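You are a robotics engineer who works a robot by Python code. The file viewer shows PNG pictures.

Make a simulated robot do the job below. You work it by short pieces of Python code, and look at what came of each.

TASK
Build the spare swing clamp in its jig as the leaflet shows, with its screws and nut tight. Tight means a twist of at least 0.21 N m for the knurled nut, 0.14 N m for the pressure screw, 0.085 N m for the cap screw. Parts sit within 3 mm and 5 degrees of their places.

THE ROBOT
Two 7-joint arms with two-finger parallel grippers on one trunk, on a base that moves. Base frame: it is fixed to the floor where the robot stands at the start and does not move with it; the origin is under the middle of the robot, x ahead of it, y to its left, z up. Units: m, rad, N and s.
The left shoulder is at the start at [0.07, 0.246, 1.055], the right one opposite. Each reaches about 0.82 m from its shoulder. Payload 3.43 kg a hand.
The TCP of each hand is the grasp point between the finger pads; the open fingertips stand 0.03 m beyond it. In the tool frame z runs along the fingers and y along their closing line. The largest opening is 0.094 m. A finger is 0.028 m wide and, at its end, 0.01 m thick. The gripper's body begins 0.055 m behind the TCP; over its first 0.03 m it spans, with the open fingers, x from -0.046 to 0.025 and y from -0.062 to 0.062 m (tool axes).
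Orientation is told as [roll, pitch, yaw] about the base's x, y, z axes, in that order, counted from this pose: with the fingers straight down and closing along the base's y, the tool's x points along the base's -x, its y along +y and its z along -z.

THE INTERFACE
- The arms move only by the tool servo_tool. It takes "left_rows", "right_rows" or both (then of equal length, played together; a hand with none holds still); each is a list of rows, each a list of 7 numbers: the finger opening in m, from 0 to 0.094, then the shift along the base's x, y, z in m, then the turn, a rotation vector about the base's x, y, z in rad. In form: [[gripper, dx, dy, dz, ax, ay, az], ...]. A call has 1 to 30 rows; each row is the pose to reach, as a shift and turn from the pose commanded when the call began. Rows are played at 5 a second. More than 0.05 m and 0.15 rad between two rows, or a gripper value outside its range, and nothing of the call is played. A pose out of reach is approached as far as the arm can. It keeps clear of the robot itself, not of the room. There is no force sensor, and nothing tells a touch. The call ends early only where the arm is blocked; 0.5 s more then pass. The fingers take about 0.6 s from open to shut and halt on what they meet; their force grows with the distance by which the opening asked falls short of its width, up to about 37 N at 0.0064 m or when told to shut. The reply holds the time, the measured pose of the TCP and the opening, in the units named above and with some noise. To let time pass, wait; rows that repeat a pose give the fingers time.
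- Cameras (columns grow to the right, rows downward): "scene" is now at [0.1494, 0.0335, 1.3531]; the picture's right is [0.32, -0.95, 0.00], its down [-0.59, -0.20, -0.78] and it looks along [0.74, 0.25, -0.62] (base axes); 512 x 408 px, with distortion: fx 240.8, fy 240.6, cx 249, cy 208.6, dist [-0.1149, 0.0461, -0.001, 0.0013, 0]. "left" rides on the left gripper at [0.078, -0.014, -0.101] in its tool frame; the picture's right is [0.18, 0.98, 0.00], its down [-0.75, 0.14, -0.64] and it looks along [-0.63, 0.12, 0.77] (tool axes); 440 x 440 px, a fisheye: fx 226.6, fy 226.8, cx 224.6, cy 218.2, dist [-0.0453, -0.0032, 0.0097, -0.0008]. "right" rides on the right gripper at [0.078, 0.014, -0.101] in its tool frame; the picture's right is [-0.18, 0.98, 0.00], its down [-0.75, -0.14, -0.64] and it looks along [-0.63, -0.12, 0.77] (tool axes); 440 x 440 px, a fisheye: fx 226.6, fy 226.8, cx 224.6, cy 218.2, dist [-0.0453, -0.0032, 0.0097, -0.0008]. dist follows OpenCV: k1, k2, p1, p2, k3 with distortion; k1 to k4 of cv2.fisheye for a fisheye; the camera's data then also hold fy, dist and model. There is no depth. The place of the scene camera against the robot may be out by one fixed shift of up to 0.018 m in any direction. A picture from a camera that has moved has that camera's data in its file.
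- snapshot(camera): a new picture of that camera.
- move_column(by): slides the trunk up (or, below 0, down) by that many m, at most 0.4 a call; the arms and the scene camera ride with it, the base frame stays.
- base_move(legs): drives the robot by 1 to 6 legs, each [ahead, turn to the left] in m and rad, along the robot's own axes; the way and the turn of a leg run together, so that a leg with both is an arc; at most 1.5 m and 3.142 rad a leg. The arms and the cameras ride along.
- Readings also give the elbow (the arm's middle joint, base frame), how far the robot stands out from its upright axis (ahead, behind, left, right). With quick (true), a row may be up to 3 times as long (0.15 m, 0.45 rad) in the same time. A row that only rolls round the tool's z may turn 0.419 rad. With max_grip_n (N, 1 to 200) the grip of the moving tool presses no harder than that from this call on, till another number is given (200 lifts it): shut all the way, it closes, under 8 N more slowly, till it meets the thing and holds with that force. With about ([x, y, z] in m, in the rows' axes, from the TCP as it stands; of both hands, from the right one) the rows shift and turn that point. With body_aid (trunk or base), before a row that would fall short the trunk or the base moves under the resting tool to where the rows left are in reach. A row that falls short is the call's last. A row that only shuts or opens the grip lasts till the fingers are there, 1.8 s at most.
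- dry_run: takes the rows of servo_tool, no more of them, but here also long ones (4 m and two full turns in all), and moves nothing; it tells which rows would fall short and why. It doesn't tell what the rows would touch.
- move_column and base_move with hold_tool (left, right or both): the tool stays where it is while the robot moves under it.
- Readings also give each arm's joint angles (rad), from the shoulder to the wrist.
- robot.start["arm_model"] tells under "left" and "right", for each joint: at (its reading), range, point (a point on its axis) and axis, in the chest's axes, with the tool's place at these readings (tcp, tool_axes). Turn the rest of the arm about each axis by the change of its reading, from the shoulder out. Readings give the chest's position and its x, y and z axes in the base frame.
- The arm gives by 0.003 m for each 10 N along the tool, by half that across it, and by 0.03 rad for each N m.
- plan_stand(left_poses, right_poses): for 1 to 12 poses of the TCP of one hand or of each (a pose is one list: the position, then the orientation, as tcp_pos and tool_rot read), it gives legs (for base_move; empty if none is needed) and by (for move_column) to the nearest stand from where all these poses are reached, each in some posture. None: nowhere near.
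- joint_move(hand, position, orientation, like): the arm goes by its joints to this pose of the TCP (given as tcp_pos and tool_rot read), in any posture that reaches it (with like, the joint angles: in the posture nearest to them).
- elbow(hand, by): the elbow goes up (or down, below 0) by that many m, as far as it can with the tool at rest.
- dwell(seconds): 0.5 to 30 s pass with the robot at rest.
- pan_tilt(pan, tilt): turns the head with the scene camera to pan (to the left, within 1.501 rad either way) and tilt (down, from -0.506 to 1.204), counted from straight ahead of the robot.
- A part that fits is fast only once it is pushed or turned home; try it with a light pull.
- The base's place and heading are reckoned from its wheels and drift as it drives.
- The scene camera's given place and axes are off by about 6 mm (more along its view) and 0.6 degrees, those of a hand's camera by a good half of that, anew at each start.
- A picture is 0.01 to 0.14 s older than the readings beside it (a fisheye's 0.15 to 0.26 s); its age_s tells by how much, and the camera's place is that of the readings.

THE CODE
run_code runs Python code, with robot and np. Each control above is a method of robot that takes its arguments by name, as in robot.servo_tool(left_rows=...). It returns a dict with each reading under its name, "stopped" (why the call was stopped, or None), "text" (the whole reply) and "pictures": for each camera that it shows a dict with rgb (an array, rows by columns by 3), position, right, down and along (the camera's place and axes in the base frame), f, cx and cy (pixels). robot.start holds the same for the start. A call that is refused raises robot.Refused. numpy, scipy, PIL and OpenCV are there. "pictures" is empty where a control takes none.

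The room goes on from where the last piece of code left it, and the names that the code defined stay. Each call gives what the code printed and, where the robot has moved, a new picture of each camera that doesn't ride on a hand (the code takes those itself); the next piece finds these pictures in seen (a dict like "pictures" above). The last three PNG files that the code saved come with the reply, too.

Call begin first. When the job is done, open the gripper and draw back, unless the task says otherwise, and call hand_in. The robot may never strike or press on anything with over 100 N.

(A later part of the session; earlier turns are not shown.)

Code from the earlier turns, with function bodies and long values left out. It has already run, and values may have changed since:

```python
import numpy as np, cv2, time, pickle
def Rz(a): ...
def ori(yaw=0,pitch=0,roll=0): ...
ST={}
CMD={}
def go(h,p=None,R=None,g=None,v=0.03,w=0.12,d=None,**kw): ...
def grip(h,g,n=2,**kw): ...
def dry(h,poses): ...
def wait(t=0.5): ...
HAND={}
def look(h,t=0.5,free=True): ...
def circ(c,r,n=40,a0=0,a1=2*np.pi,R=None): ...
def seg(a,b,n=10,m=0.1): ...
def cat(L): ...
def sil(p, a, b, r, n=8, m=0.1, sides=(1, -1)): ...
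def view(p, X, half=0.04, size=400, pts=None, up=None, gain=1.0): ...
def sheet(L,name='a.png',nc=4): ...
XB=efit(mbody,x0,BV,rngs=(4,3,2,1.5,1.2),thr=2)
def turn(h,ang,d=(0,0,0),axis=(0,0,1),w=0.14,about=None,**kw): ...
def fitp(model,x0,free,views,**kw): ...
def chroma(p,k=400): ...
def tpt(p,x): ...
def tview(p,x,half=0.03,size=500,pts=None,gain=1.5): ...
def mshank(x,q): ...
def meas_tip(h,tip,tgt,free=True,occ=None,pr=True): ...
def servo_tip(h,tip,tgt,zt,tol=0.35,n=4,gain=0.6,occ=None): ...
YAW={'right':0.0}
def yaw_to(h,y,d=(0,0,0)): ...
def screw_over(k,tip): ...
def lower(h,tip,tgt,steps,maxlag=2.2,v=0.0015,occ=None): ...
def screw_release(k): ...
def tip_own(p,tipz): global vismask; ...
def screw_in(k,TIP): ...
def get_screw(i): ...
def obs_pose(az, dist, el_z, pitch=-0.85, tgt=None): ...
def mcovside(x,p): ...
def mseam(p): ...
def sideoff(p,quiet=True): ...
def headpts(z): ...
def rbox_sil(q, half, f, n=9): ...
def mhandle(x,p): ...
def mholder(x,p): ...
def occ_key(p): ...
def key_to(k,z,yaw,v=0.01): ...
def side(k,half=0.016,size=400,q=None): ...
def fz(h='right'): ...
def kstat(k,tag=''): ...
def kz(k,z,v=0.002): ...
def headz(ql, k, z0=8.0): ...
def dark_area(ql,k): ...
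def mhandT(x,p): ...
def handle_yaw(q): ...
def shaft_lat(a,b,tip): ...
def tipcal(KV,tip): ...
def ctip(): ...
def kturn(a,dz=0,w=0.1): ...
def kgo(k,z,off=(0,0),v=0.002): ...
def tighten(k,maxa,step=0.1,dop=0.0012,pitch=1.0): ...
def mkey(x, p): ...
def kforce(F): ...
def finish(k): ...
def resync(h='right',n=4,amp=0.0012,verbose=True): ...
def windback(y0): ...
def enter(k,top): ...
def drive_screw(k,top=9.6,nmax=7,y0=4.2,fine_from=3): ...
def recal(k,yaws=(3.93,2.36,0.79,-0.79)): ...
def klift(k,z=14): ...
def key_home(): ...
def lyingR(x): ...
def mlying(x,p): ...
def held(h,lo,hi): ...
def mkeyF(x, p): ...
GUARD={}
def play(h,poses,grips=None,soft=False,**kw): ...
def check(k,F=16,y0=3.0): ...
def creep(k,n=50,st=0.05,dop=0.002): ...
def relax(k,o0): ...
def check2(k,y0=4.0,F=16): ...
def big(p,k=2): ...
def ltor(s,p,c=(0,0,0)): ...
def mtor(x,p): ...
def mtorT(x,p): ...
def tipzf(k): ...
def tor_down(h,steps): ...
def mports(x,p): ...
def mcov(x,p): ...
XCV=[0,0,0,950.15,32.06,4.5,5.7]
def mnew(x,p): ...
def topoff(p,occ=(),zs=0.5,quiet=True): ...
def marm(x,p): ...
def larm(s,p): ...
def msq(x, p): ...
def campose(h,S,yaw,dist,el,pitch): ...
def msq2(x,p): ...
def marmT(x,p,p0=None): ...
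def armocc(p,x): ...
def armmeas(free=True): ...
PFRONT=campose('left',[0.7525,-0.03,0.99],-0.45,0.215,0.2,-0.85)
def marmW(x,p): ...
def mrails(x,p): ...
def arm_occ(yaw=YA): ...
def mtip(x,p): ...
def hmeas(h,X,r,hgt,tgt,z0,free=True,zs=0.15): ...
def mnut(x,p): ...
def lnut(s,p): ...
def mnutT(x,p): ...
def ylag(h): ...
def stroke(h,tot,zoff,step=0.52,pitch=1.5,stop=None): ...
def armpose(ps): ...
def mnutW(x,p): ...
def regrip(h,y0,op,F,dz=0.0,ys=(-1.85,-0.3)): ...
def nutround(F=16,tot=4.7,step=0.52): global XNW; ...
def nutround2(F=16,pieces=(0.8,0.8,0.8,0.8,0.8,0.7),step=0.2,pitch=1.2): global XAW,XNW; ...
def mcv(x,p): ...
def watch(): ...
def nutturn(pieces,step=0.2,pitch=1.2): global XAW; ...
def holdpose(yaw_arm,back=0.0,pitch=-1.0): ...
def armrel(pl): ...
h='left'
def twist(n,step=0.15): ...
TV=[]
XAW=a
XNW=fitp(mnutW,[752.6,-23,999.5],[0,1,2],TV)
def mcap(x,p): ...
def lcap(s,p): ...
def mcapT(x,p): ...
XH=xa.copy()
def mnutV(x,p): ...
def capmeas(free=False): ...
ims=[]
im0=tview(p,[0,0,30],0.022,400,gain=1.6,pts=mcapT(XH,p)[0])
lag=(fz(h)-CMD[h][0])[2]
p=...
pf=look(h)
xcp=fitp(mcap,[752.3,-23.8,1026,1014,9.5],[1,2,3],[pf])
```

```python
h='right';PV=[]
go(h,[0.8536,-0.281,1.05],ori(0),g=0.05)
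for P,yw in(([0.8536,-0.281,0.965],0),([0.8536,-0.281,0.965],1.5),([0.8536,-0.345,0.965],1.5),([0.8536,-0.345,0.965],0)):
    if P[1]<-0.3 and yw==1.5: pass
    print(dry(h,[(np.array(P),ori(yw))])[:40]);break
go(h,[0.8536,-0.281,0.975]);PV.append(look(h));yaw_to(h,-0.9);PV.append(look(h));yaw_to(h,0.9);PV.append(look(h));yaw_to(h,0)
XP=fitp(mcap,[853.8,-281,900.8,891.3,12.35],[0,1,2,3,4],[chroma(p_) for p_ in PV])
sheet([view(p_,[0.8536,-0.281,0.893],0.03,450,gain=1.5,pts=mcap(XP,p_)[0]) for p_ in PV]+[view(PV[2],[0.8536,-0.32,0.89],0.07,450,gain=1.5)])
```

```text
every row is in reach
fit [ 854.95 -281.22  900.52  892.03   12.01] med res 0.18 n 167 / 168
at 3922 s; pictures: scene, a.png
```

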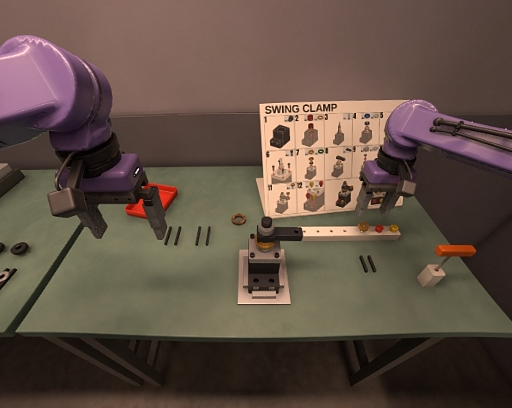

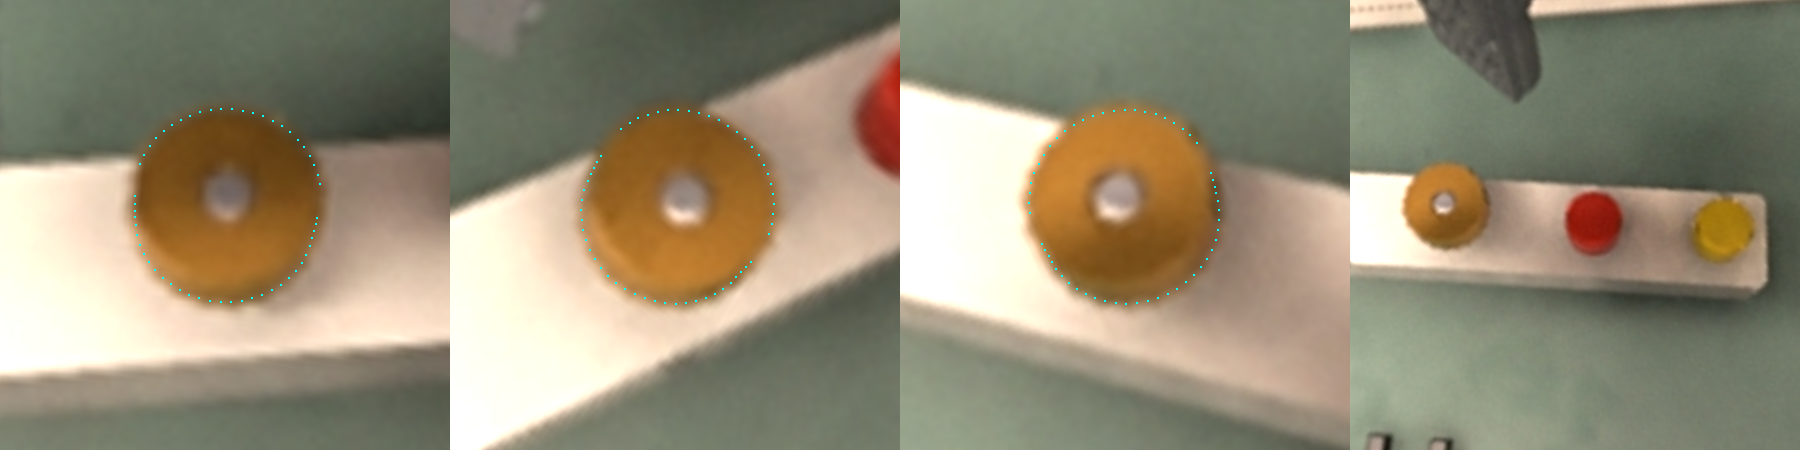

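```python
cc=XP[:2]/1e3;XP[2:5]=[901,891.3,12.3]
go(h,[cc[0],cc[1],0.945],g=0.036,v=0.015);p=look(h);x=fitp(mcap,XP,[0,1],[chroma(p)])
go(h,[cc[0],cc[1],0.927],v=0.006);p=look(h);x=fitp(mcap,XP,[0,1],[chroma(p)]);e=np.r_[x[:2]/1e3-p['fp'][:2],0.9230-p['fp'][2]];print('corr',e*1e3)
go(h,d=e,v=0.002,g=0.032);grip(h,0.0,n=6,max_grip_n=10);grip(h,0.0,n=2,max_grip_n=200);p=look(h,free=False);print('closed',p['open'],p['fp']*1e3)
xa=fitp(mcapT,[0,0,p['fp'][2]*1e3-891.3,0,0,12.3,9.7],[0,1],[chroma(p)])
for dz in(3,5,8,10,14):
    go(h,d=[0,0,dz/1e3],v=0.004);wait(0.5);print(np.round((fz(h)-CMD[h][0])*1e3,1),end=' ')
go(h,d=[0,0,0.03]);p2=look(h);xb=fitp(mcapT,xa,[0,1],[chroma(p2)]);print('open',p2['open'],xa)
sheet([tview(q,[0,0,34],0.028,500,gain=1.5,pts=mcapT(x,q)[0]) for q,x in((p,xa),(p2,xb))])
```

```text
fit [ 855.  -281.7] med res 0.47 n 53 / 56
fit [ 854.62 -280.84] med res 0.44 n 52 / 56
corr [ 0.2193  0.4797 -3.9788]
closed 0.0249 [ 853.8746 -280.7071  923.6536]
fit [-0.73  0.18] med res 0.40 n 32 / 56
[-1.8 -0.2 -0. ] [-0.   0.3 -0.2] [-0.6 -0.1  0.2] [-1.4 -0.1 -0.1] [-1.1  0.4  0.2] fit [-0.68  0.34] med res 0.37 n 32 / 56
open 0.0249 [-0.7253  0.183  32.3536  0.      0.     12.3     9.7   ]
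at 3938 s; pictures: scene, a.png
```

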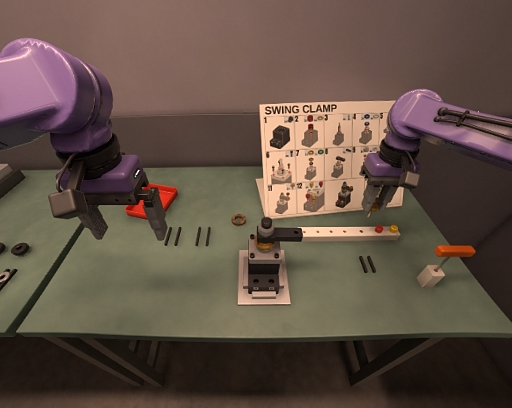

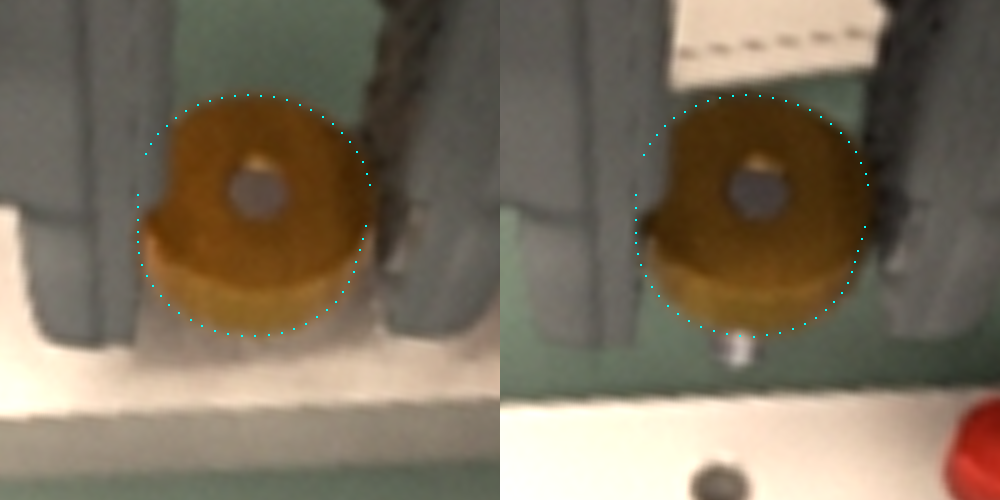

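```python
XH=xa.copy();XH[:2]=[-0.7,0.2];GUARD['right']=(0.0238,0.0265)
HP=np.array([0.7527,-0.0808,0.9965])
go(h,[0.84,-0.26,1.10]);go(h,[HP[0],-0.11,1.10]);go(h,[HP[0],HP[1],1.075],v=0.01)
PL=campose('left',[HP[0],HP[1],1.015],-0.62,0.25,0.10,-0.85);P,R=PL;print(P,P+R@[0,0.05,0.03],P+R@HAND['left'][0],dry('left',[(P,R)])[:150])
if 'every' in dry('left',[(P,R)]):
    go('left',[0.66,0.06,1.08],ori(-0.62,-0.6),w=0.14);go('left',P+[-0.01,0.02,0.02],R,w=0.14);go('left',P,R,v=0.015)
a=look('right');b=look('left')
sheet([view(b,HP+[0,0,0.03],0.045,600,gain=1.3,pts=np.array([tpt(a,[XH[0],XH[1],XH[2]+z]) for z in range(0,35,5)]+[HP])),tview(a,[0,0,50],0.04,600,gain=1.8)])
```

```text
[ 0.6656 -0.0016  1.034 ] [0.713  0.026  1.0142] [0.5502 0.0637 1.04  ] every row is in reach
at 3949 s; pictures: scene, a.png
```

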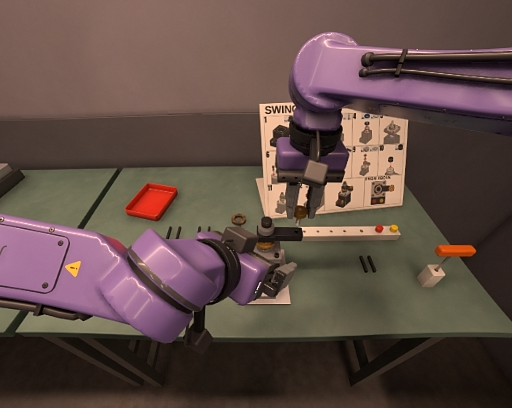

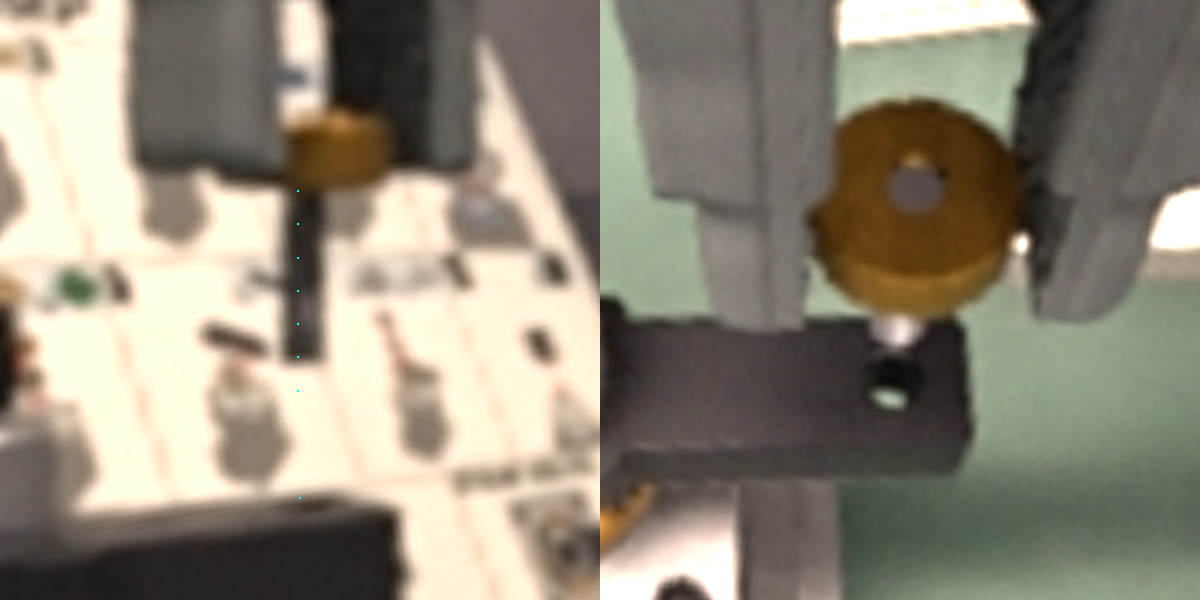

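```python
def mshank(x,p,a):
    A=tpt(a,[XH[0],XH[1],XH[2]+3]);B=tpt(a,[XH[0],XH[1],XH[2]+25]);u=np.array(p['right']);u[2]=0;u/=np.linalg.norm(u)
    return sil(p,A+u*x[0]/1e3,B+u*x[1]/1e3,x[2]/1e3,12,0.05)
def mhole(x,p):
    cH=np.array(x[:3])/1e3;R=Rz(-1.5675);L=[circ(cH,x[3]/1e3,20)]
    C=(np.array(p['position'])-cH)@R
    for s in(1,-1):
        z=-0.0157 if (C[1]-s*0.01085)*s>0 else 0;L.append(seg(cH+R@[-0.025,s*0.01085,z],cH+R@[0.010,s*0.01085,z],10))
    z=-0.0157 if C[0]>0.012 else 0;L.append(seg(cH+R@[0.012,-0.009,z],cH+R@[0.012,0.009,z],8))
    return cat(L)
SV_=[];rows=[];ims=[]
for yw in(0,1.4,2.8,4.2):
    yaw_to(h,yw);a=look('right');b=look('left');SV_.append((a,b))
    x=fitp(lambda x,p:mshank(x,p,a),[1,1,3.1],[0,1,2],[b]);xh=fitp(mhole,[752.7,-80.8,996.5,4.4],[0,1],[a])
    u=np.array(b['right']);u[2]=0;u/=np.linalg.norm(u);rows.append((np.r_[u@a['fR'][:,:2],1],x[:2]))
    ims.append(tview(a,[0,0,60],0.03,450,gain=1.8,pts=mhole(xh,a)[0]))
A_=np.array([r[0] for r in rows]);print('top',np.linalg.lstsq(A_,[r[1][0] for r in rows],rcond=None)[:2],'tip',np.linalg.lstsq(A_,[r[1][1] for r in rows],rcond=None)[:2])
xh=fitp(mhole,[752.7,-80.8,996.5,4.4],[0,1,2,3],[s[0] for s in SV_]);sheet(ims)
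```

```text
fit [-0.56 -0.63  3.15] med res 0.12 n 24 / 24
fit [752.66 -81.25] med res 0.28 n 44 / 48
fit [-0.04 -0.43  3.1 ] med res 0.18 n 24 / 24
fit [752.42 -81.1 ] med res 0.31 n 38 / 48
fit [-0.31 -0.29  3.09] med res 0.15 n 24 / 24
fit [753.37 -80.78] med res 0.21 n 43 / 48
fit [-0.86 -0.75  3.14] med res 0.16 n 24 / 24
fit [753.05 -80.32] med res 0.17 n 44 / 48
top (array([-0.3786, -0.2655, -0.498 ]), array([0.001])) tip (array([-0.1416, -0.2242, -0.5595]), array([0.0165]))
fit [752.9  -80.79 995.53   4.36] med res 0.26 n 162 / 192
at 3961 s; pictures: scene, a.png
```

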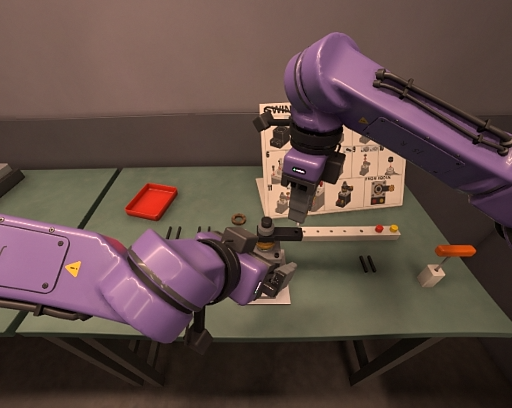

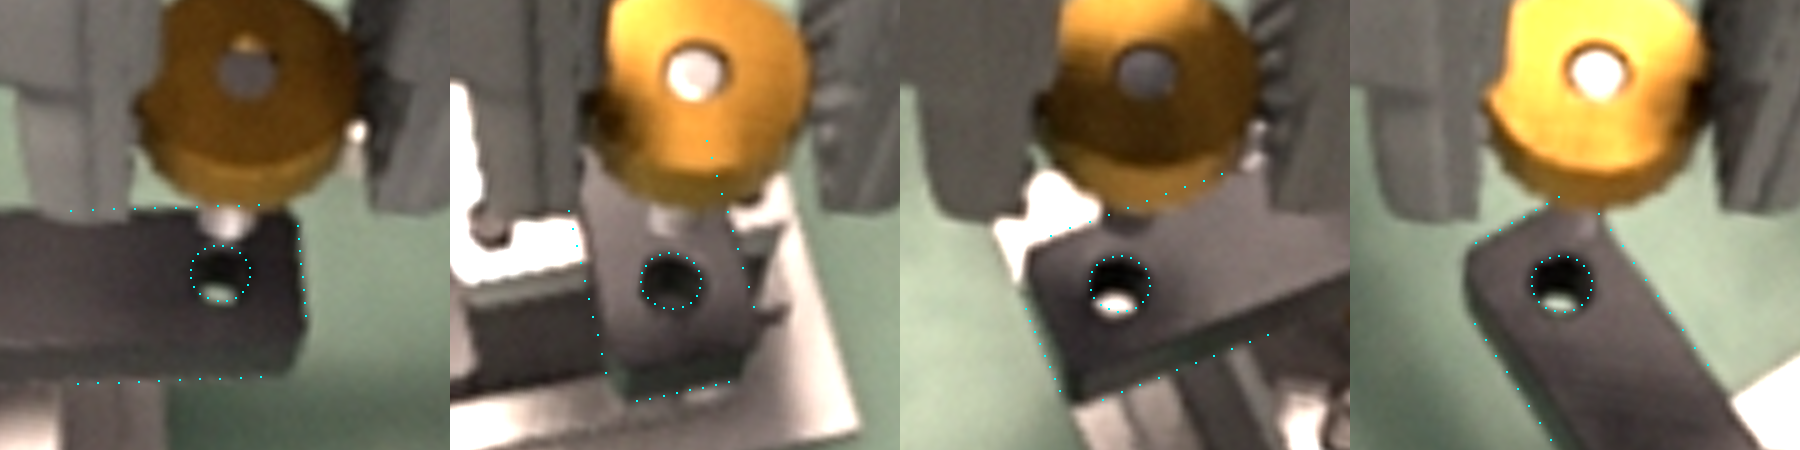

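```python
XH[:2]=[-0.95,0.0];PT=np.array([-0.85,0.0,57.8]);HP=np.array([0.7529,-0.0808,0.9962])
def ptip(z): return HP+[0,0,z/1e3]-ori(YAW['right'])@PT/1e3
go(h,ptip(4),v=0.006)
for i in range(3):
    a=look(h);xh=fitp(mhole,[752.9,-80.8,995.7,4.4],[0,1],[a],quiet=True);e=tpt(a,PT)[:2]*1e3-xh[:2];print('err',e,'raw',tpt(a,PT)*1e3-HP*1e3,(fz(h)-CMD[h][0])*1e3)
    e=0.5*(e+(tpt(a,PT)-HP)[:2]*1e3)
    if np.hypot(*e)<0.35 or i==2: break
    go(h,d=[-e[0]*0.6e-3,-e[1]*0.6e-3,0],v=0.002)
b=look('left');ims=[view(b,HP+[0,0,0.012],0.028,450,gain=1.2)]
for i in range(18):
    go(h,d=[0,0,-0.0017],v=0.002);wait(0.5);lag=(fz(h)-CMD[h][0])*1e3;print('z %.1f'%((fz(h)[2]-HP[2])*1e3-PT[2]),np.round(lag,1))
    if i==3: ims.append(view(look('left'),HP+[0,0,0.012],0.028,450,gain=1.2))
    if lag[2]>1.8: break
a=look(h,free=False);ims+=[view(look('left'),HP+[0,0,0.005],0.028,450,gain=1.2),tview(a,[0,0,34],0.028,450,gain=1.3,pts=mcapT(XH,a)[0])];sheet(ims)
```

```text
err [-0.7559  1.0669] raw [-0.7611  0.1426  4.2787] [-1.6951  0.0291  0.4294]
err [-0.6675 -0.2905] raw [-0.6321  0.0194  4.2798] [-2.2479  0.4136  0.4294]
err [-0.4873 -0.4739] raw [-0.3338  0.0347  4.0281] [-2.3715  0.3159 -0.0598]
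z 2.1 [-2.  -0.7 -0.2]
z 1.1 [-1.3  0.5  0.5]
z -1.5 [-2.2  0.2 -0.4]
z -1.3 [-1.6  0.3  1.5]
z -3.9 [-2.1 -0.1  0.6]
z -5.7 [-0.4  0.6  0.5]
z -7.9 [-1.5  0.2  0. ]
z -8.7 [-1.5  0.3  0.9]
z -11.5 [-2.2  0.7 -0.2]
z -12.9 [-2.3 -0.3  0.1]
z -15.5 [-1.4  0.3 -0.8]
z -16.0 [-1.7 -0.2  0.4]
z -18.3 [-1.5 -0.2 -0.2]
z -19.9 [-1.1  0.5 -0.1]
z -21.2 [-1.9 -0.5  0.3]
z -21.4 [-2.2 -0.6  1.8]
at 3983 s; pictures: scene, a.png
```

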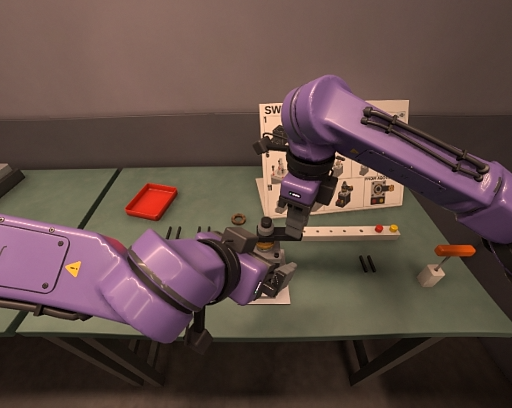

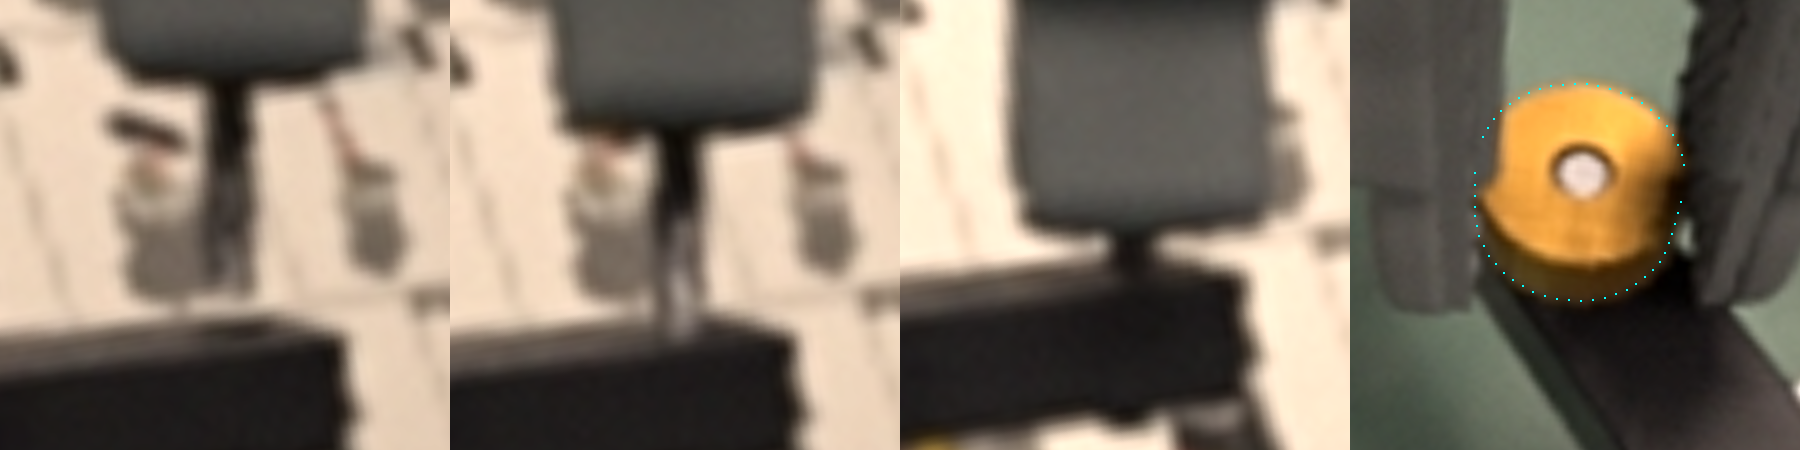

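```python
def pstroke(tot,off,step=0.49,pitch=1.0):
    log=[];done=0;ab=CMD[h][0]+CMD[h][1]@np.array([off[0],off[1],0])/1e3;o0=ST[h+'_opening']
    while done<tot-1e-3:
        a=min(step,tot-done);turn(h,-a,d=[0,0,-a/(2*np.pi)*pitch/1e3],w=0.14,about=ab);YAW[h]-=a;done+=a;wait(0.5)
        l=(fz(h)-CMD[h][0])*1e3;log.append('%.2f: z %.1f lag %.1f y %.0f o %.1f'%(YAW[h],fz(h)[2]*1e3-32.35,l[2],ylag(h),ST[h+'_opening']*1e3))
    print('\n'.join(log))
grip(h,0.0,n=2,max_grip_n=16);go(h,d=[0,0,0.0003],v=0.002)
pstroke(4.9,XH);b=look('left');a=look(h,free=False);print(ST['right_elbow'])
sheet([view(b,HP+[0,0,0.0],0.028,450,gain=1.2),tview(a,[0,0,34],0.028,450,gain=1.3,pts=mcapT(XH,a)[0])])
```

```text
3.71: z 1000.2 lag 1.6 y 6 o 25.4
3.22: z 999.8 lag 1.3 y 1 o 25.4
2.73: z 999.5 lag 1.0 y 0 o 25.4
2.24: z 999.4 lag 0.9 y 1 o 25.4
1.75: z 998.2 lag -0.2 y -1 o 25.4
1.26: z 998.5 lag 0.2 y 4 o 25.4
0.77: z 998.1 lag -0.1 y 1 o 25.4
0.28: z 998.3 lag 0.2 y 8 o 25.4
-0.21: z 999.0 lag 0.9 y 1 o 25.4
-0.70: z 998.9 lag 0.9 y 0 o 25.3
[0.5458, -0.1661, 1.3133]
at 4004 s; pictures: scene, a.png
```

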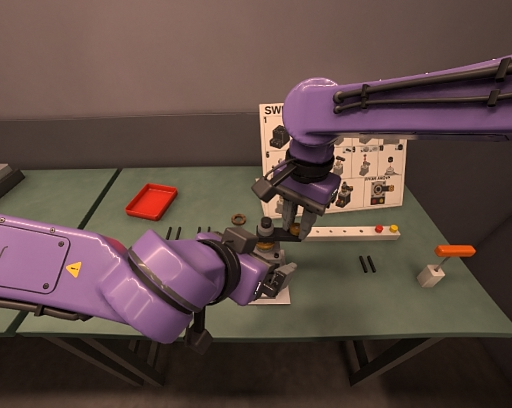

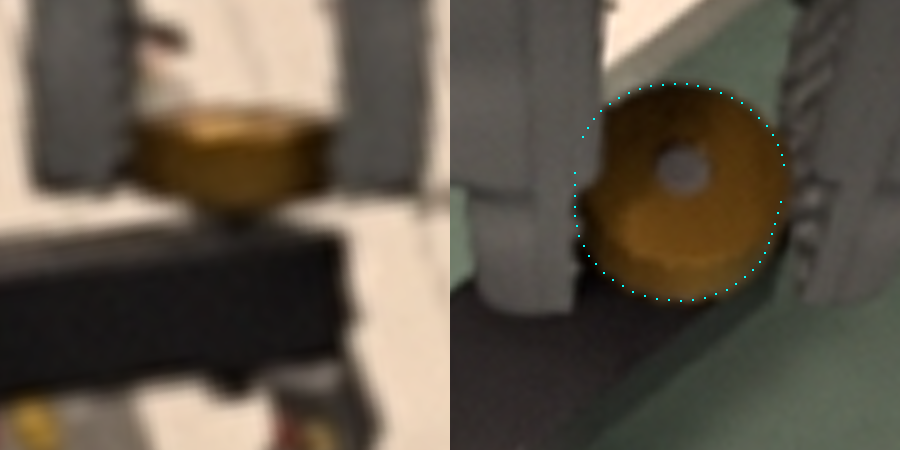

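```python
GUARD.clear()
def mhead(x,p): return mcap([x[0],x[1],x[2]+9.7,x[2],12.3],p)
XHD=np.array([752.9,-80.8,999.0])
def pregrip(F=16,y0=4.2):
    global XHD
    l=(fz(h)-CMD[h][0]);go(h,d=[0,0,max(l[2],0)],v=0.003);grip(h,0.034,n=3);b=look('left',free=False);ps=[];dd=[]
    for y in [y for y in(1.05,2.6) if y>YAW[h]]+[y0]: yaw_to(h,y);ps.append(look(h,free=False));dd.append(fz(h)-CMD[h][0])
    XHD=fitp(mhead,XHD,[0,1,2],[chroma(p_) for p_ in ps]);d=np.mean(dd,0);print('offset',np.round(d*1e3,1))
    CMD[h]=(CMD[h][0]+d,CMD[h][1]);go(h,[0.5*(XHD[0]/1e3+HP[0]),0.5*(XHD[1]/1e3+HP[1]),max(XHD[2],996.2)/1e3+0.0325],v=0.003)
    grip(h,0.0,n=6,max_grip_n=F);return b,ps
b,ps=pregrip();ims=[view(b,HP,0.028,450,gain=1.2)];pstroke(4.9,[0,0],pitch=1.2)
b,ps=pregrip();ims+=[view(b,HP,0.028,450,gain=1.2)]+[view(p_,HP+[0,0,0.008],0.025,450,gain=1.2,pts=mhead(XHD,p_)[0]) for p_ in ps[::2]];sheet(ims)
```

```text
fit [750.77 -80.95 999.38] med res 0.40 n 149 / 168
offset [-1.6  0.4 -0.3]
3.71: z 999.5 lag 0.1 y 3 o 25.1
3.22: z 999.7 lag 0.3 y 3 o 25.1
2.73: z 999.3 lag 0.0 y 3 o 25.1
2.24: z 999.2 lag 0.0 y 1 o 25.1
1.75: z 999.6 lag 0.5 y 4 o 25.1
1.26: z 999.4 lag 0.4 y 3 o 25.1
0.77: z 999.6 lag 0.7 y 2 o 25.1
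0.28: z 999.5 lag 0.7 y 5 o 25.1
-0.21: z 998.8 lag 0.1 y 4 o 25.1
-0.70: z 998.3 lag -0.2 y 1 o 25.1
fit [751.35 -81.17 997.97] med res 0.42 n 149 / 168
offset [-0.5 -0.3  0.3]
at 4053 s; pictures: scene, a.png
```

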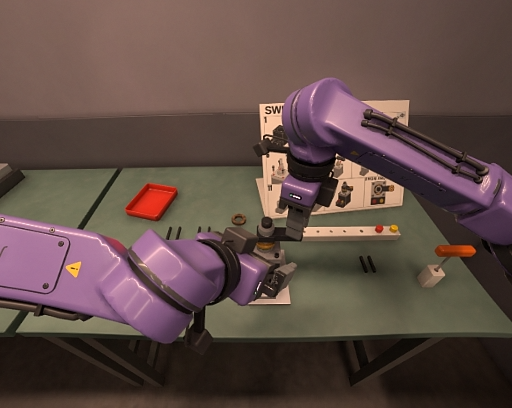

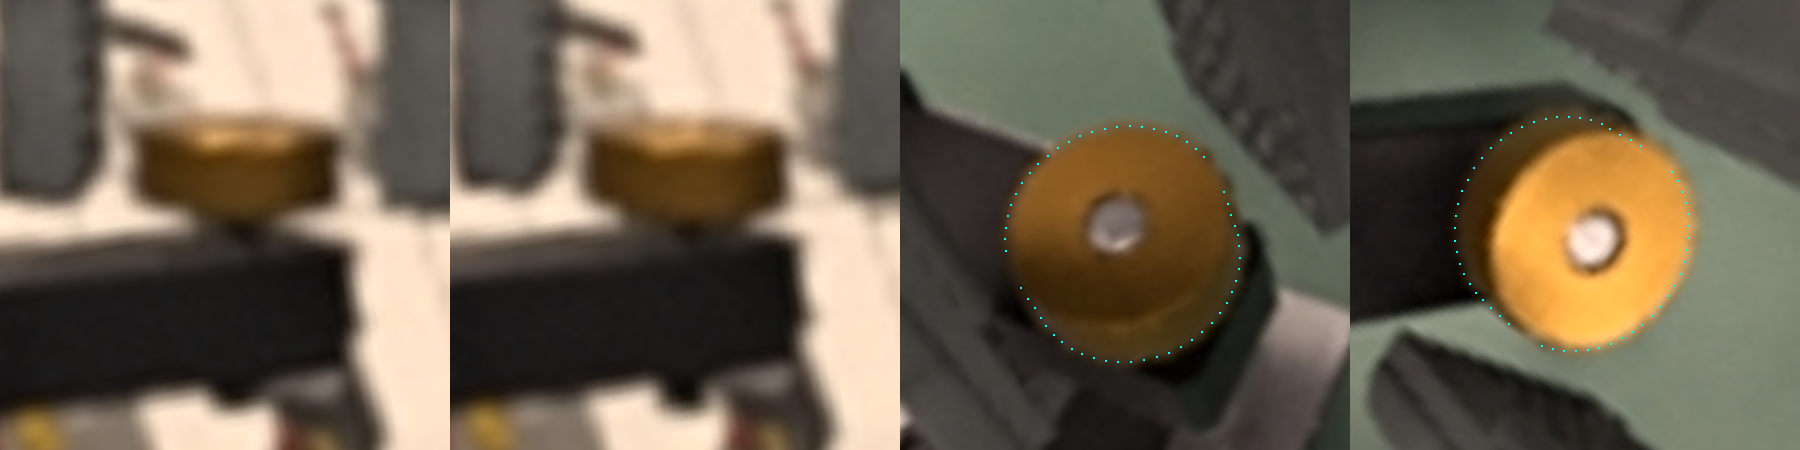

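```python
pstroke(4.9,[0,0],step=0.35,pitch=1.0)
b,ps=pregrip();ims=[view(b,HP,0.028,450,gain=1.2)]+[view(p_,HP+[0,0,0.008],0.025,450,gain=1.2,pts=mhead(XHD,p_)[0]) for p_ in ps[::2]];sheet(ims)
```

```text
3.85: z 997.2 lag -0.9 y 4 o 24.6
3.50: z 997.3 lag -0.7 y 9 o 24.6
3.15: z 997.5 lag -0.4 y 5 o 24.6
2.80: z 997.4 lag -0.5 y 7 o 24.6
2.45: z 997.3 lag -0.6 y 5 o 24.6
2.10: z 996.9 lag -0.8 y 6 o 24.6
1.75: z 997.5 lag -0.2 y 8 o 24.6
1.40: z 997.8 lag 0.1 y 5 o 24.6
1.05: z 997.8 lag 0.1 y 9 o 24.6
0.70: z 997.7 lag 0.1 y 5 o 24.6
0.35: z 996.8 lag -0.7 y 8 o 24.6
-0.00: z 997.1 lag -0.4 y 8 o 24.6
-0.35: z 997.3 lag -0.1 y 4 o 24.6
-0.70: z 997.1 lag -0.2 y 5 o 24.6
fit [751.89 -81.96 997.65] med res 0.36 n 155 / 168
offset [ 0.1  0.  -0.6]
at 4092 s; pictures: scene, a.png
```

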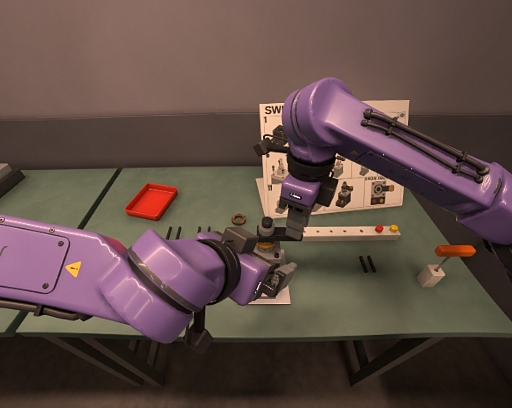

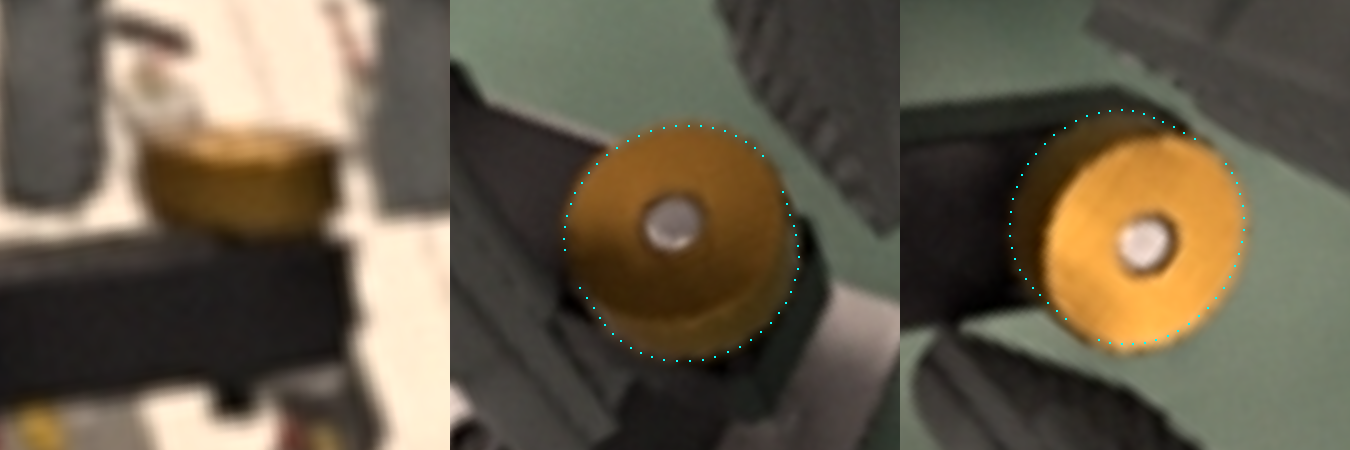

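```python
def ptwist(n,step=0.2,pitch=0.6):
    o0=ST[h+'_opening'];log=[];cnt=0
    for i in range(n):
        turn(h,-step,d=[0,0,-step/(2*np.pi)*pitch/1e3],w=0.1);YAW[h]-=step;wait(0.5);l=(fz(h)-CMD[h][0])*1e3
        log.append('%.2f y %.0f o %.1f lag %s'%(YAW[h],ylag(h),ST[h+'_opening']*1e3,np.round(l,1)))
        if abs(ST[h+'_opening']-o0)>0.00025: cnt+=1
        if cnt>=3: break
    print('\n'.join(log));return cnt>=3
print(ST[h+'_opening'],ylag(h));r=ptwist(24);print(r);b=look('left',free=False);sheet([view(b,HP,0.028,450,gain=1.2)])
```

```text
0.0251 1.6312708125167863
4.00 y 9 o 25.1 lag [ 0.7 -0.4 -0.4]
3.80 y 5 o 25.1 lag [ 0.9 -0.7 -0.2]
3.60 y 8 o 25.0 lag [ 0.6 -0.5 -0.2]
3.40 y 5 o 25.0 lag [ 0.2  0.1 -0.5]
3.20 y 6 o 25.0 lag [ 0.3 -0.  -0.6]
3.00 y 6 o 25.0 lag [ 0.6  0.3 -0.5]
2.80 y 5 o 25.0 lag [ 0.6  0.1 -0.3]
2.60 y 3 o 25.0 lag [ 0.2 -0.5 -0.8]
2.40 y 3 o 25.0 lag [ 0.6 -0.9 -0.8]
2.20 y 6 o 24.8 lag [-0.2  0.4 -0. ]
2.00 y 5 o 24.8 lag [-0.2  0.5 -0.3]
1.80 y 4 o 24.8 lag [-0.1  0.3  0.1]
True
at 4111 s; pictures: scene, a.png
```

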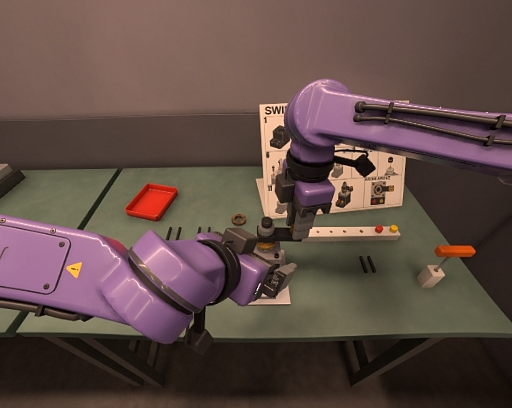

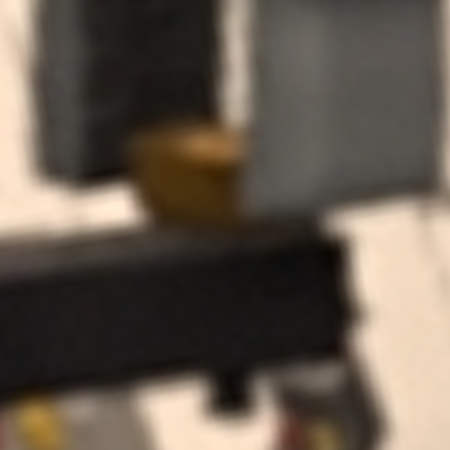

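```python
r=ptwist(12);print(r);b=look('left',free=False);sheet([view(b,HP,0.028,450,gain=1.2)])
```

```text
1.60 y 4 o 24.8 lag [-0.5  0.5 -0.1]
1.40 y 7 o 24.8 lag [-0.1  0.1 -0.2]
1.20 y 6 o 24.8 lag [-0.1 -0.3  0.2]
1.00 y 4 o 24.8 lag [-0.4 -0.   0.2]
0.80 y 5 o 24.8 lag [-0.4 -0.3  0.3]
0.60 y 5 o 24.8 lag [-0.5 -0.8 -0.3]
0.40 y 5 o 24.8 lag [-0.5 -0.8 -0.4]
0.20 y 5 o 24.8 lag [-0.6 -0.4 -0. ]
-0.00 y 8 o 24.8 lag [-0.3 -0.7 -0.2]
-0.20 y 7 o 24.8 lag [ 0.6 -0.1  0.1]
-0.40 y 6 o 24.8 lag [-0.1 -0.5  0.1]
-0.60 y 7 o 24.8 lag [-0.  -0.5  0.2]
False
at 4129 s; pictures: scene, a.png
```

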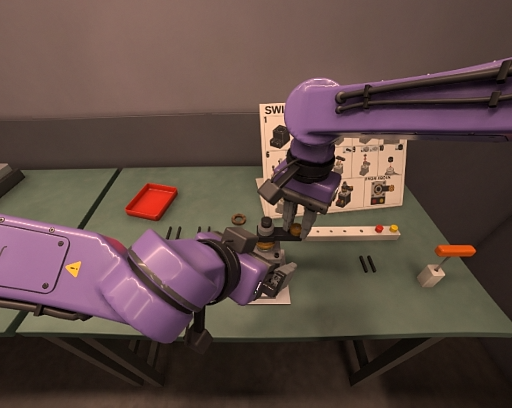

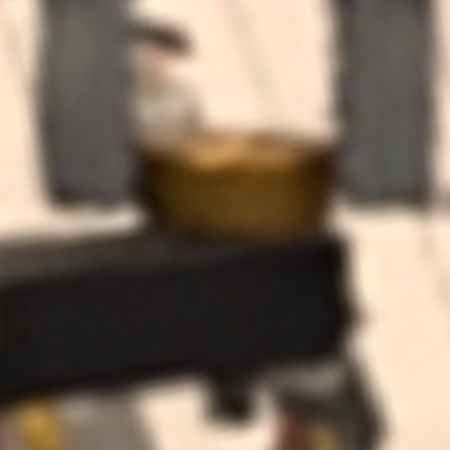

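```python
b,ps=pregrip();print(ST[h+'_opening'],ylag(h));r=ptwist(24);print(r);b2=look('left',free=False);sheet([view(b_,HP,0.028,450,gain=1.2) for b_ in(b,b2)])
```

```text
fit [751.05 -81.94 996.68] med res 0.33 n 158 / 168
offset [-0.  -0.3  0. ]
0.025 7.291767487694312
4.00 y 5 o 24.7 lag [-0.   0.3  0.7]
3.80 y 7 o 24.7 lag [0.3 0.6 0.9]
3.60 y 5 o 24.7 lag [0.1 0.3 0.8]
True
at 4149 s; pictures: scene, a.png
```

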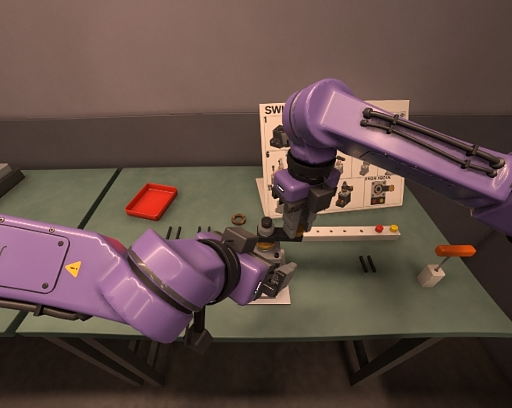

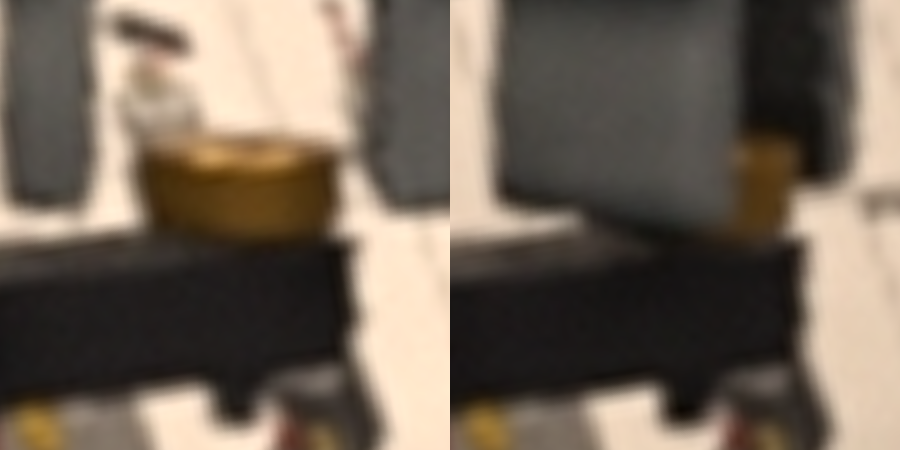

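```python
r=ptwist(21,pitch=0.4);print(r);b2=look('left',free=False);sheet([view(b_,HP,0.028,450,gain=1.2) for b_ in(b,b2)])
```

```text
3.40 y 4 o 24.7 lag [0.3 0.7 0.5]
3.20 y 4 o 24.7 lag [0.3 0.1 0.9]
3.00 y 4 o 24.7 lag [ 0.4 -0.1  0.7]
2.80 y 3 o 24.7 lag [ 0.6 -1.7  0.7]
2.60 y 2 o 24.7 lag [ 0.6 -1.7  0.8]
2.40 y 5 o 24.7 lag [ 0.2 -2.1  0.7]
2.20 y 4 o 24.7 lag [ 0.4 -2.   0.9]
2.00 y 4 o 24.7 lag [ 0.2 -1.4  1. ]
1.80 y 0 o 24.7 lag [ 0.2 -1.4  1. ]
1.60 y 3 o 24.7 lag [-0.5 -0.5  0.6]
1.40 y 0 o 24.7 lag [-0.6 -0.3  0.3]
1.20 y 5 o 24.7 lag [-0.4 -0.2  0.7]
1.00 y 7 o 24.7 lag [-0.3 -0.1  0.8]
0.80 y 4 o 24.7 lag [-0.4 -0.1  0.8]
0.60 y 3 o 24.7 lag [-0.8 -0.   0.5]
0.40 y 4 o 24.7 lag [-1.   0.   0.3]
0.20 y 6 o 24.7 lag [-0.1 -0.3 -0.1]
-0.00 y 5 o 24.7 lag [ 0.1 -0.1 -0.2]
-0.20 y 5 o 24.7 lag [ 0.3  0.2 -0.2]
-0.40 y 3 o 24.7 lag [0.7 0.6 0.8]
-0.60 y 5 o 24.7 lag [1.1 0.3 0.6]
False
at 4180 s; pictures: scene, a.png
```

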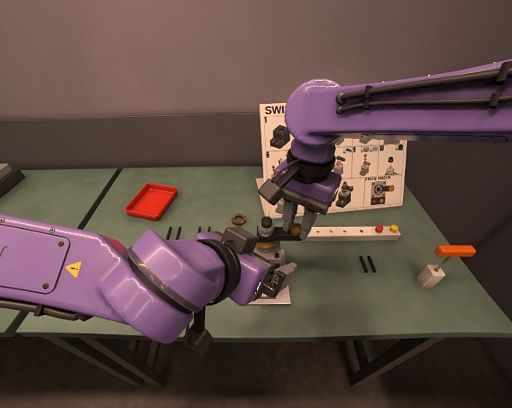

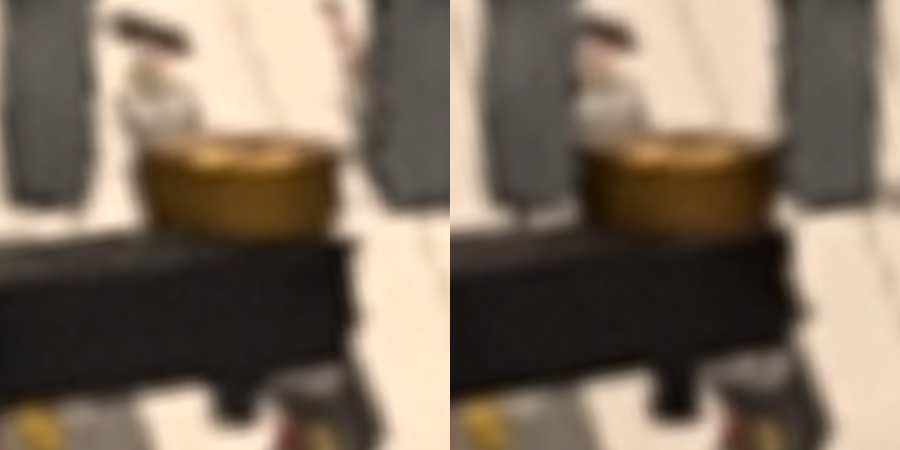

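```python
b,ps=pregrip();turn(h,-0.15,w=0.1);YAW[h]-=0.15;wait(0.5);print(ST[h+'_opening'],ylag(h));r=ptwist(23,pitch=0.3);print(r);b2=look('left',free=False);sheet([view(b_,HP,0.028,450,gain=1.2) for b_ in(b,b2)])
```

```text
fit [752.81 -82.53 996.52] med res 0.41 n 149 / 168
offset [0.7 0.1 0.4]
0.0245 6.281704393166446
3.85 y 6 o 24.5 lag [-0.7  0.2  0.6]
3.65 y 7 o 24.5 lag [-0.  -0.   0.6]
3.45 y 6 o 24.5 lag [-0.  -0.1  0.4]
3.25 y 6 o 24.5 lag [-0.6 -0.1  0.8]
3.05 y 10 o 24.6 lag [-0.3 -0.1  1. ]
2.85 y 8 o 25.0 lag [ 0.5 -1.3  0.8]
2.65 y 5 o 24.9 lag [ 0.  -1.1  1.4]
2.45 y 7 o 24.8 lag [-1.  -0.6  1.2]
True
at 4209 s; pictures: scene, a.png
```

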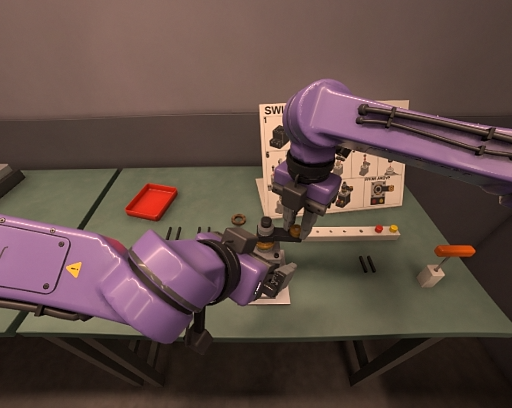

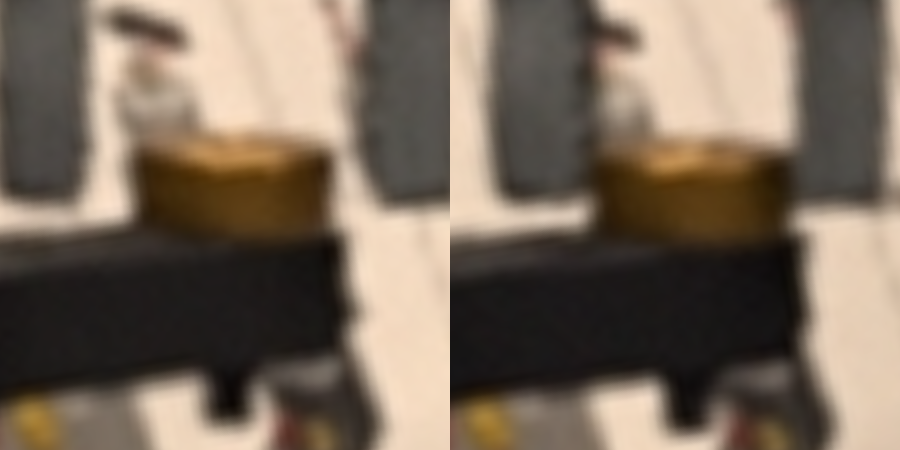

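```python
grip(h,0.034,n=3);go(h,d=[0.0006,0,0],v=0.002);bl=[]
for i in range(4): turn(h,-0.08,w=0.08);YAW[h]-=0.08;wait(0.5);bl.append(ylag(h))
print('free',np.round(bl,1),(fz(h)-CMD[h][0])*1e3);grip(h,0.0,n=5,max_grip_n=200)
for i in range(18):
    turn(h,-0.1,w=0.08);YAW[h]-=0.1;wait(0.5);print('%.2f y %.0f o %.1f lag %s'%(YAW[h],ylag(h),ST[h+'_opening']*1e3,np.round((fz(h)-CMD[h][0])*1e3,1)))
b2=look('left',free=False);sheet([view(b2,HP,0.028,450,gain=1.2)])
```

```text
free [7.5 5.  4.6 5.9] [-0.7089  0.9395  0.1106]
2.03 y 11 o 24.3 lag [-0.7 -0.6  0.4]
1.93 y 14 o 24.3 lag [-1.7 -0.9 -0.7]
1.83 y 15 o 24.3 lag [-1.2 -1.  -0.5]
1.73 y 15 o 24.3 lag [-1.5 -1.3 -0.8]
1.63 y 15 o 24.5 lag [-2.7 -0.6 -0.4]
1.53 y 15 o 24.8 lag [-2.9 -0.4 -0.2]
1.43 y 6 o 24.9 lag [-0.7 -0.  -0.1]
1.33 y 10 o 24.3 lag [-0.9  0.2  0.2]
1.23 y 13 o 24.2 lag [-1.3  0.2  0.6]
1.13 y 14 o 24.3 lag [-2.6  0.5  0. ]
1.03 y 15 o 24.7 lag [-2.7  1.2  0. ]
0.93 y 12 o 24.7 lag [-2.   0.8  0. ]
0.83 y 6 o 24.3 lag [-1.1  1.1  0.9]
0.73 y 15 o 24.1 lag [-0.9  0.9  0.6]
0.63 y 19 o 24.2 lag [-1.7  0.5  1.1]
0.53 y 10 o 24.8 lag [-0.8  0.7  1.4]
0.43 y 12 o 24.9 lag [-0.7  0.7  1.3]
0.33 y 13 o 24.6 lag [-0.6  0.3  1.4]
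at 4244 s; pictures: scene, a.png
```

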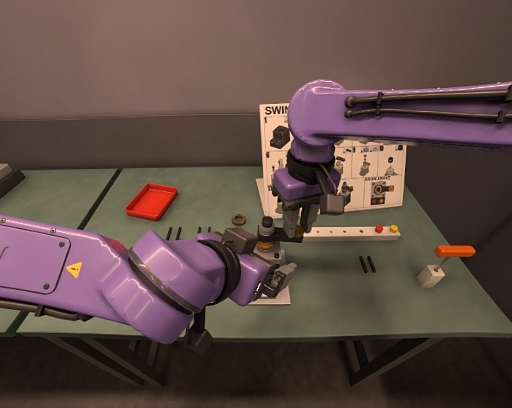

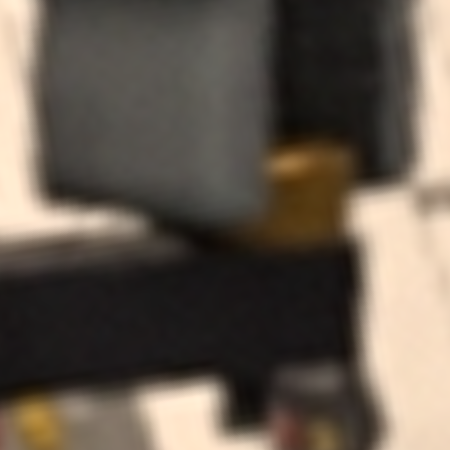

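```python
grip(h,0.036,n=3);go(h,d=[0,0,0.06],v=0.01);go(h,[0.74,-0.25,1.10]);yaw_to(h,0)
go('left',PL[0]+[-0.01,0.02,0.05],PL[1]);go('left',[0.70,0.05,1.10],ori(0),w=0.14);YAW['left']=0
def survey():
    global XAW,TV,cS,bS
    go('left',[0.7526,-0.035,1.10],g=0.094);TV=[]
    for yw in(-3.0,-1.6,1.3,0):
        yaw_to('left',yw);TV.append(look('left'))
    a=fitp(marmW,XAW,[0,1,2,3,4],TV,rngs=(5,3,2,1.5));XAW=a
    cS=fitp(mcov,XCV,[0,1,2],TV);bS=fitp(mports,[0,0,0],[0,1,2],TV[1:]);print('cover yaw',XB[3]+cS[2],'ports yaw',XB[3]+bS[2]);xn=fitp(mnutV,XNW,[0,1,2],TV);xh=fitp(mhead,XHD,[0,1,2],[chroma(p_) for p_ in TV])
    print('screw seen from nut',(np.arctan2(xh[1]-xn[1],xh[0]-xn[0])+np.pi/2)*1e3,'arm',a[3]+np.pi/2*1e3)
    sheet([view(p_,[0.745,-0.04,0.97],0.07,450,gain=1.1,pts=np.r_[marmW(a,p_)[0],mcov(cS,p_)[0],mnutV(xn,p_)[0],mhead(xh,p_)[0]]) for p_ in TV],nc=4)
survey()
```

```text
fit [  753.99   -21.18   982.09 -1647.28     7.64] med res 0.28 n 310 / 420
fit [-0.71  0.42  1.72] med res 0.29 n 394 / 480
fit [-0.84  0.74 -3.15] med res 0.22 n 163 / 168
cover yaw -5.475999798060499 ports yaw -10.345967617439157
fit [753.47 -23.45 999.55] med res 0.26 n 144 / 192
fit [749.94 -82.66 994.29] med res 0.24 n 193 / 224
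screw seen from nut -59.47937499659939 arm -76.48304335494845
at 4271 s; pictures: scene, a.png
```

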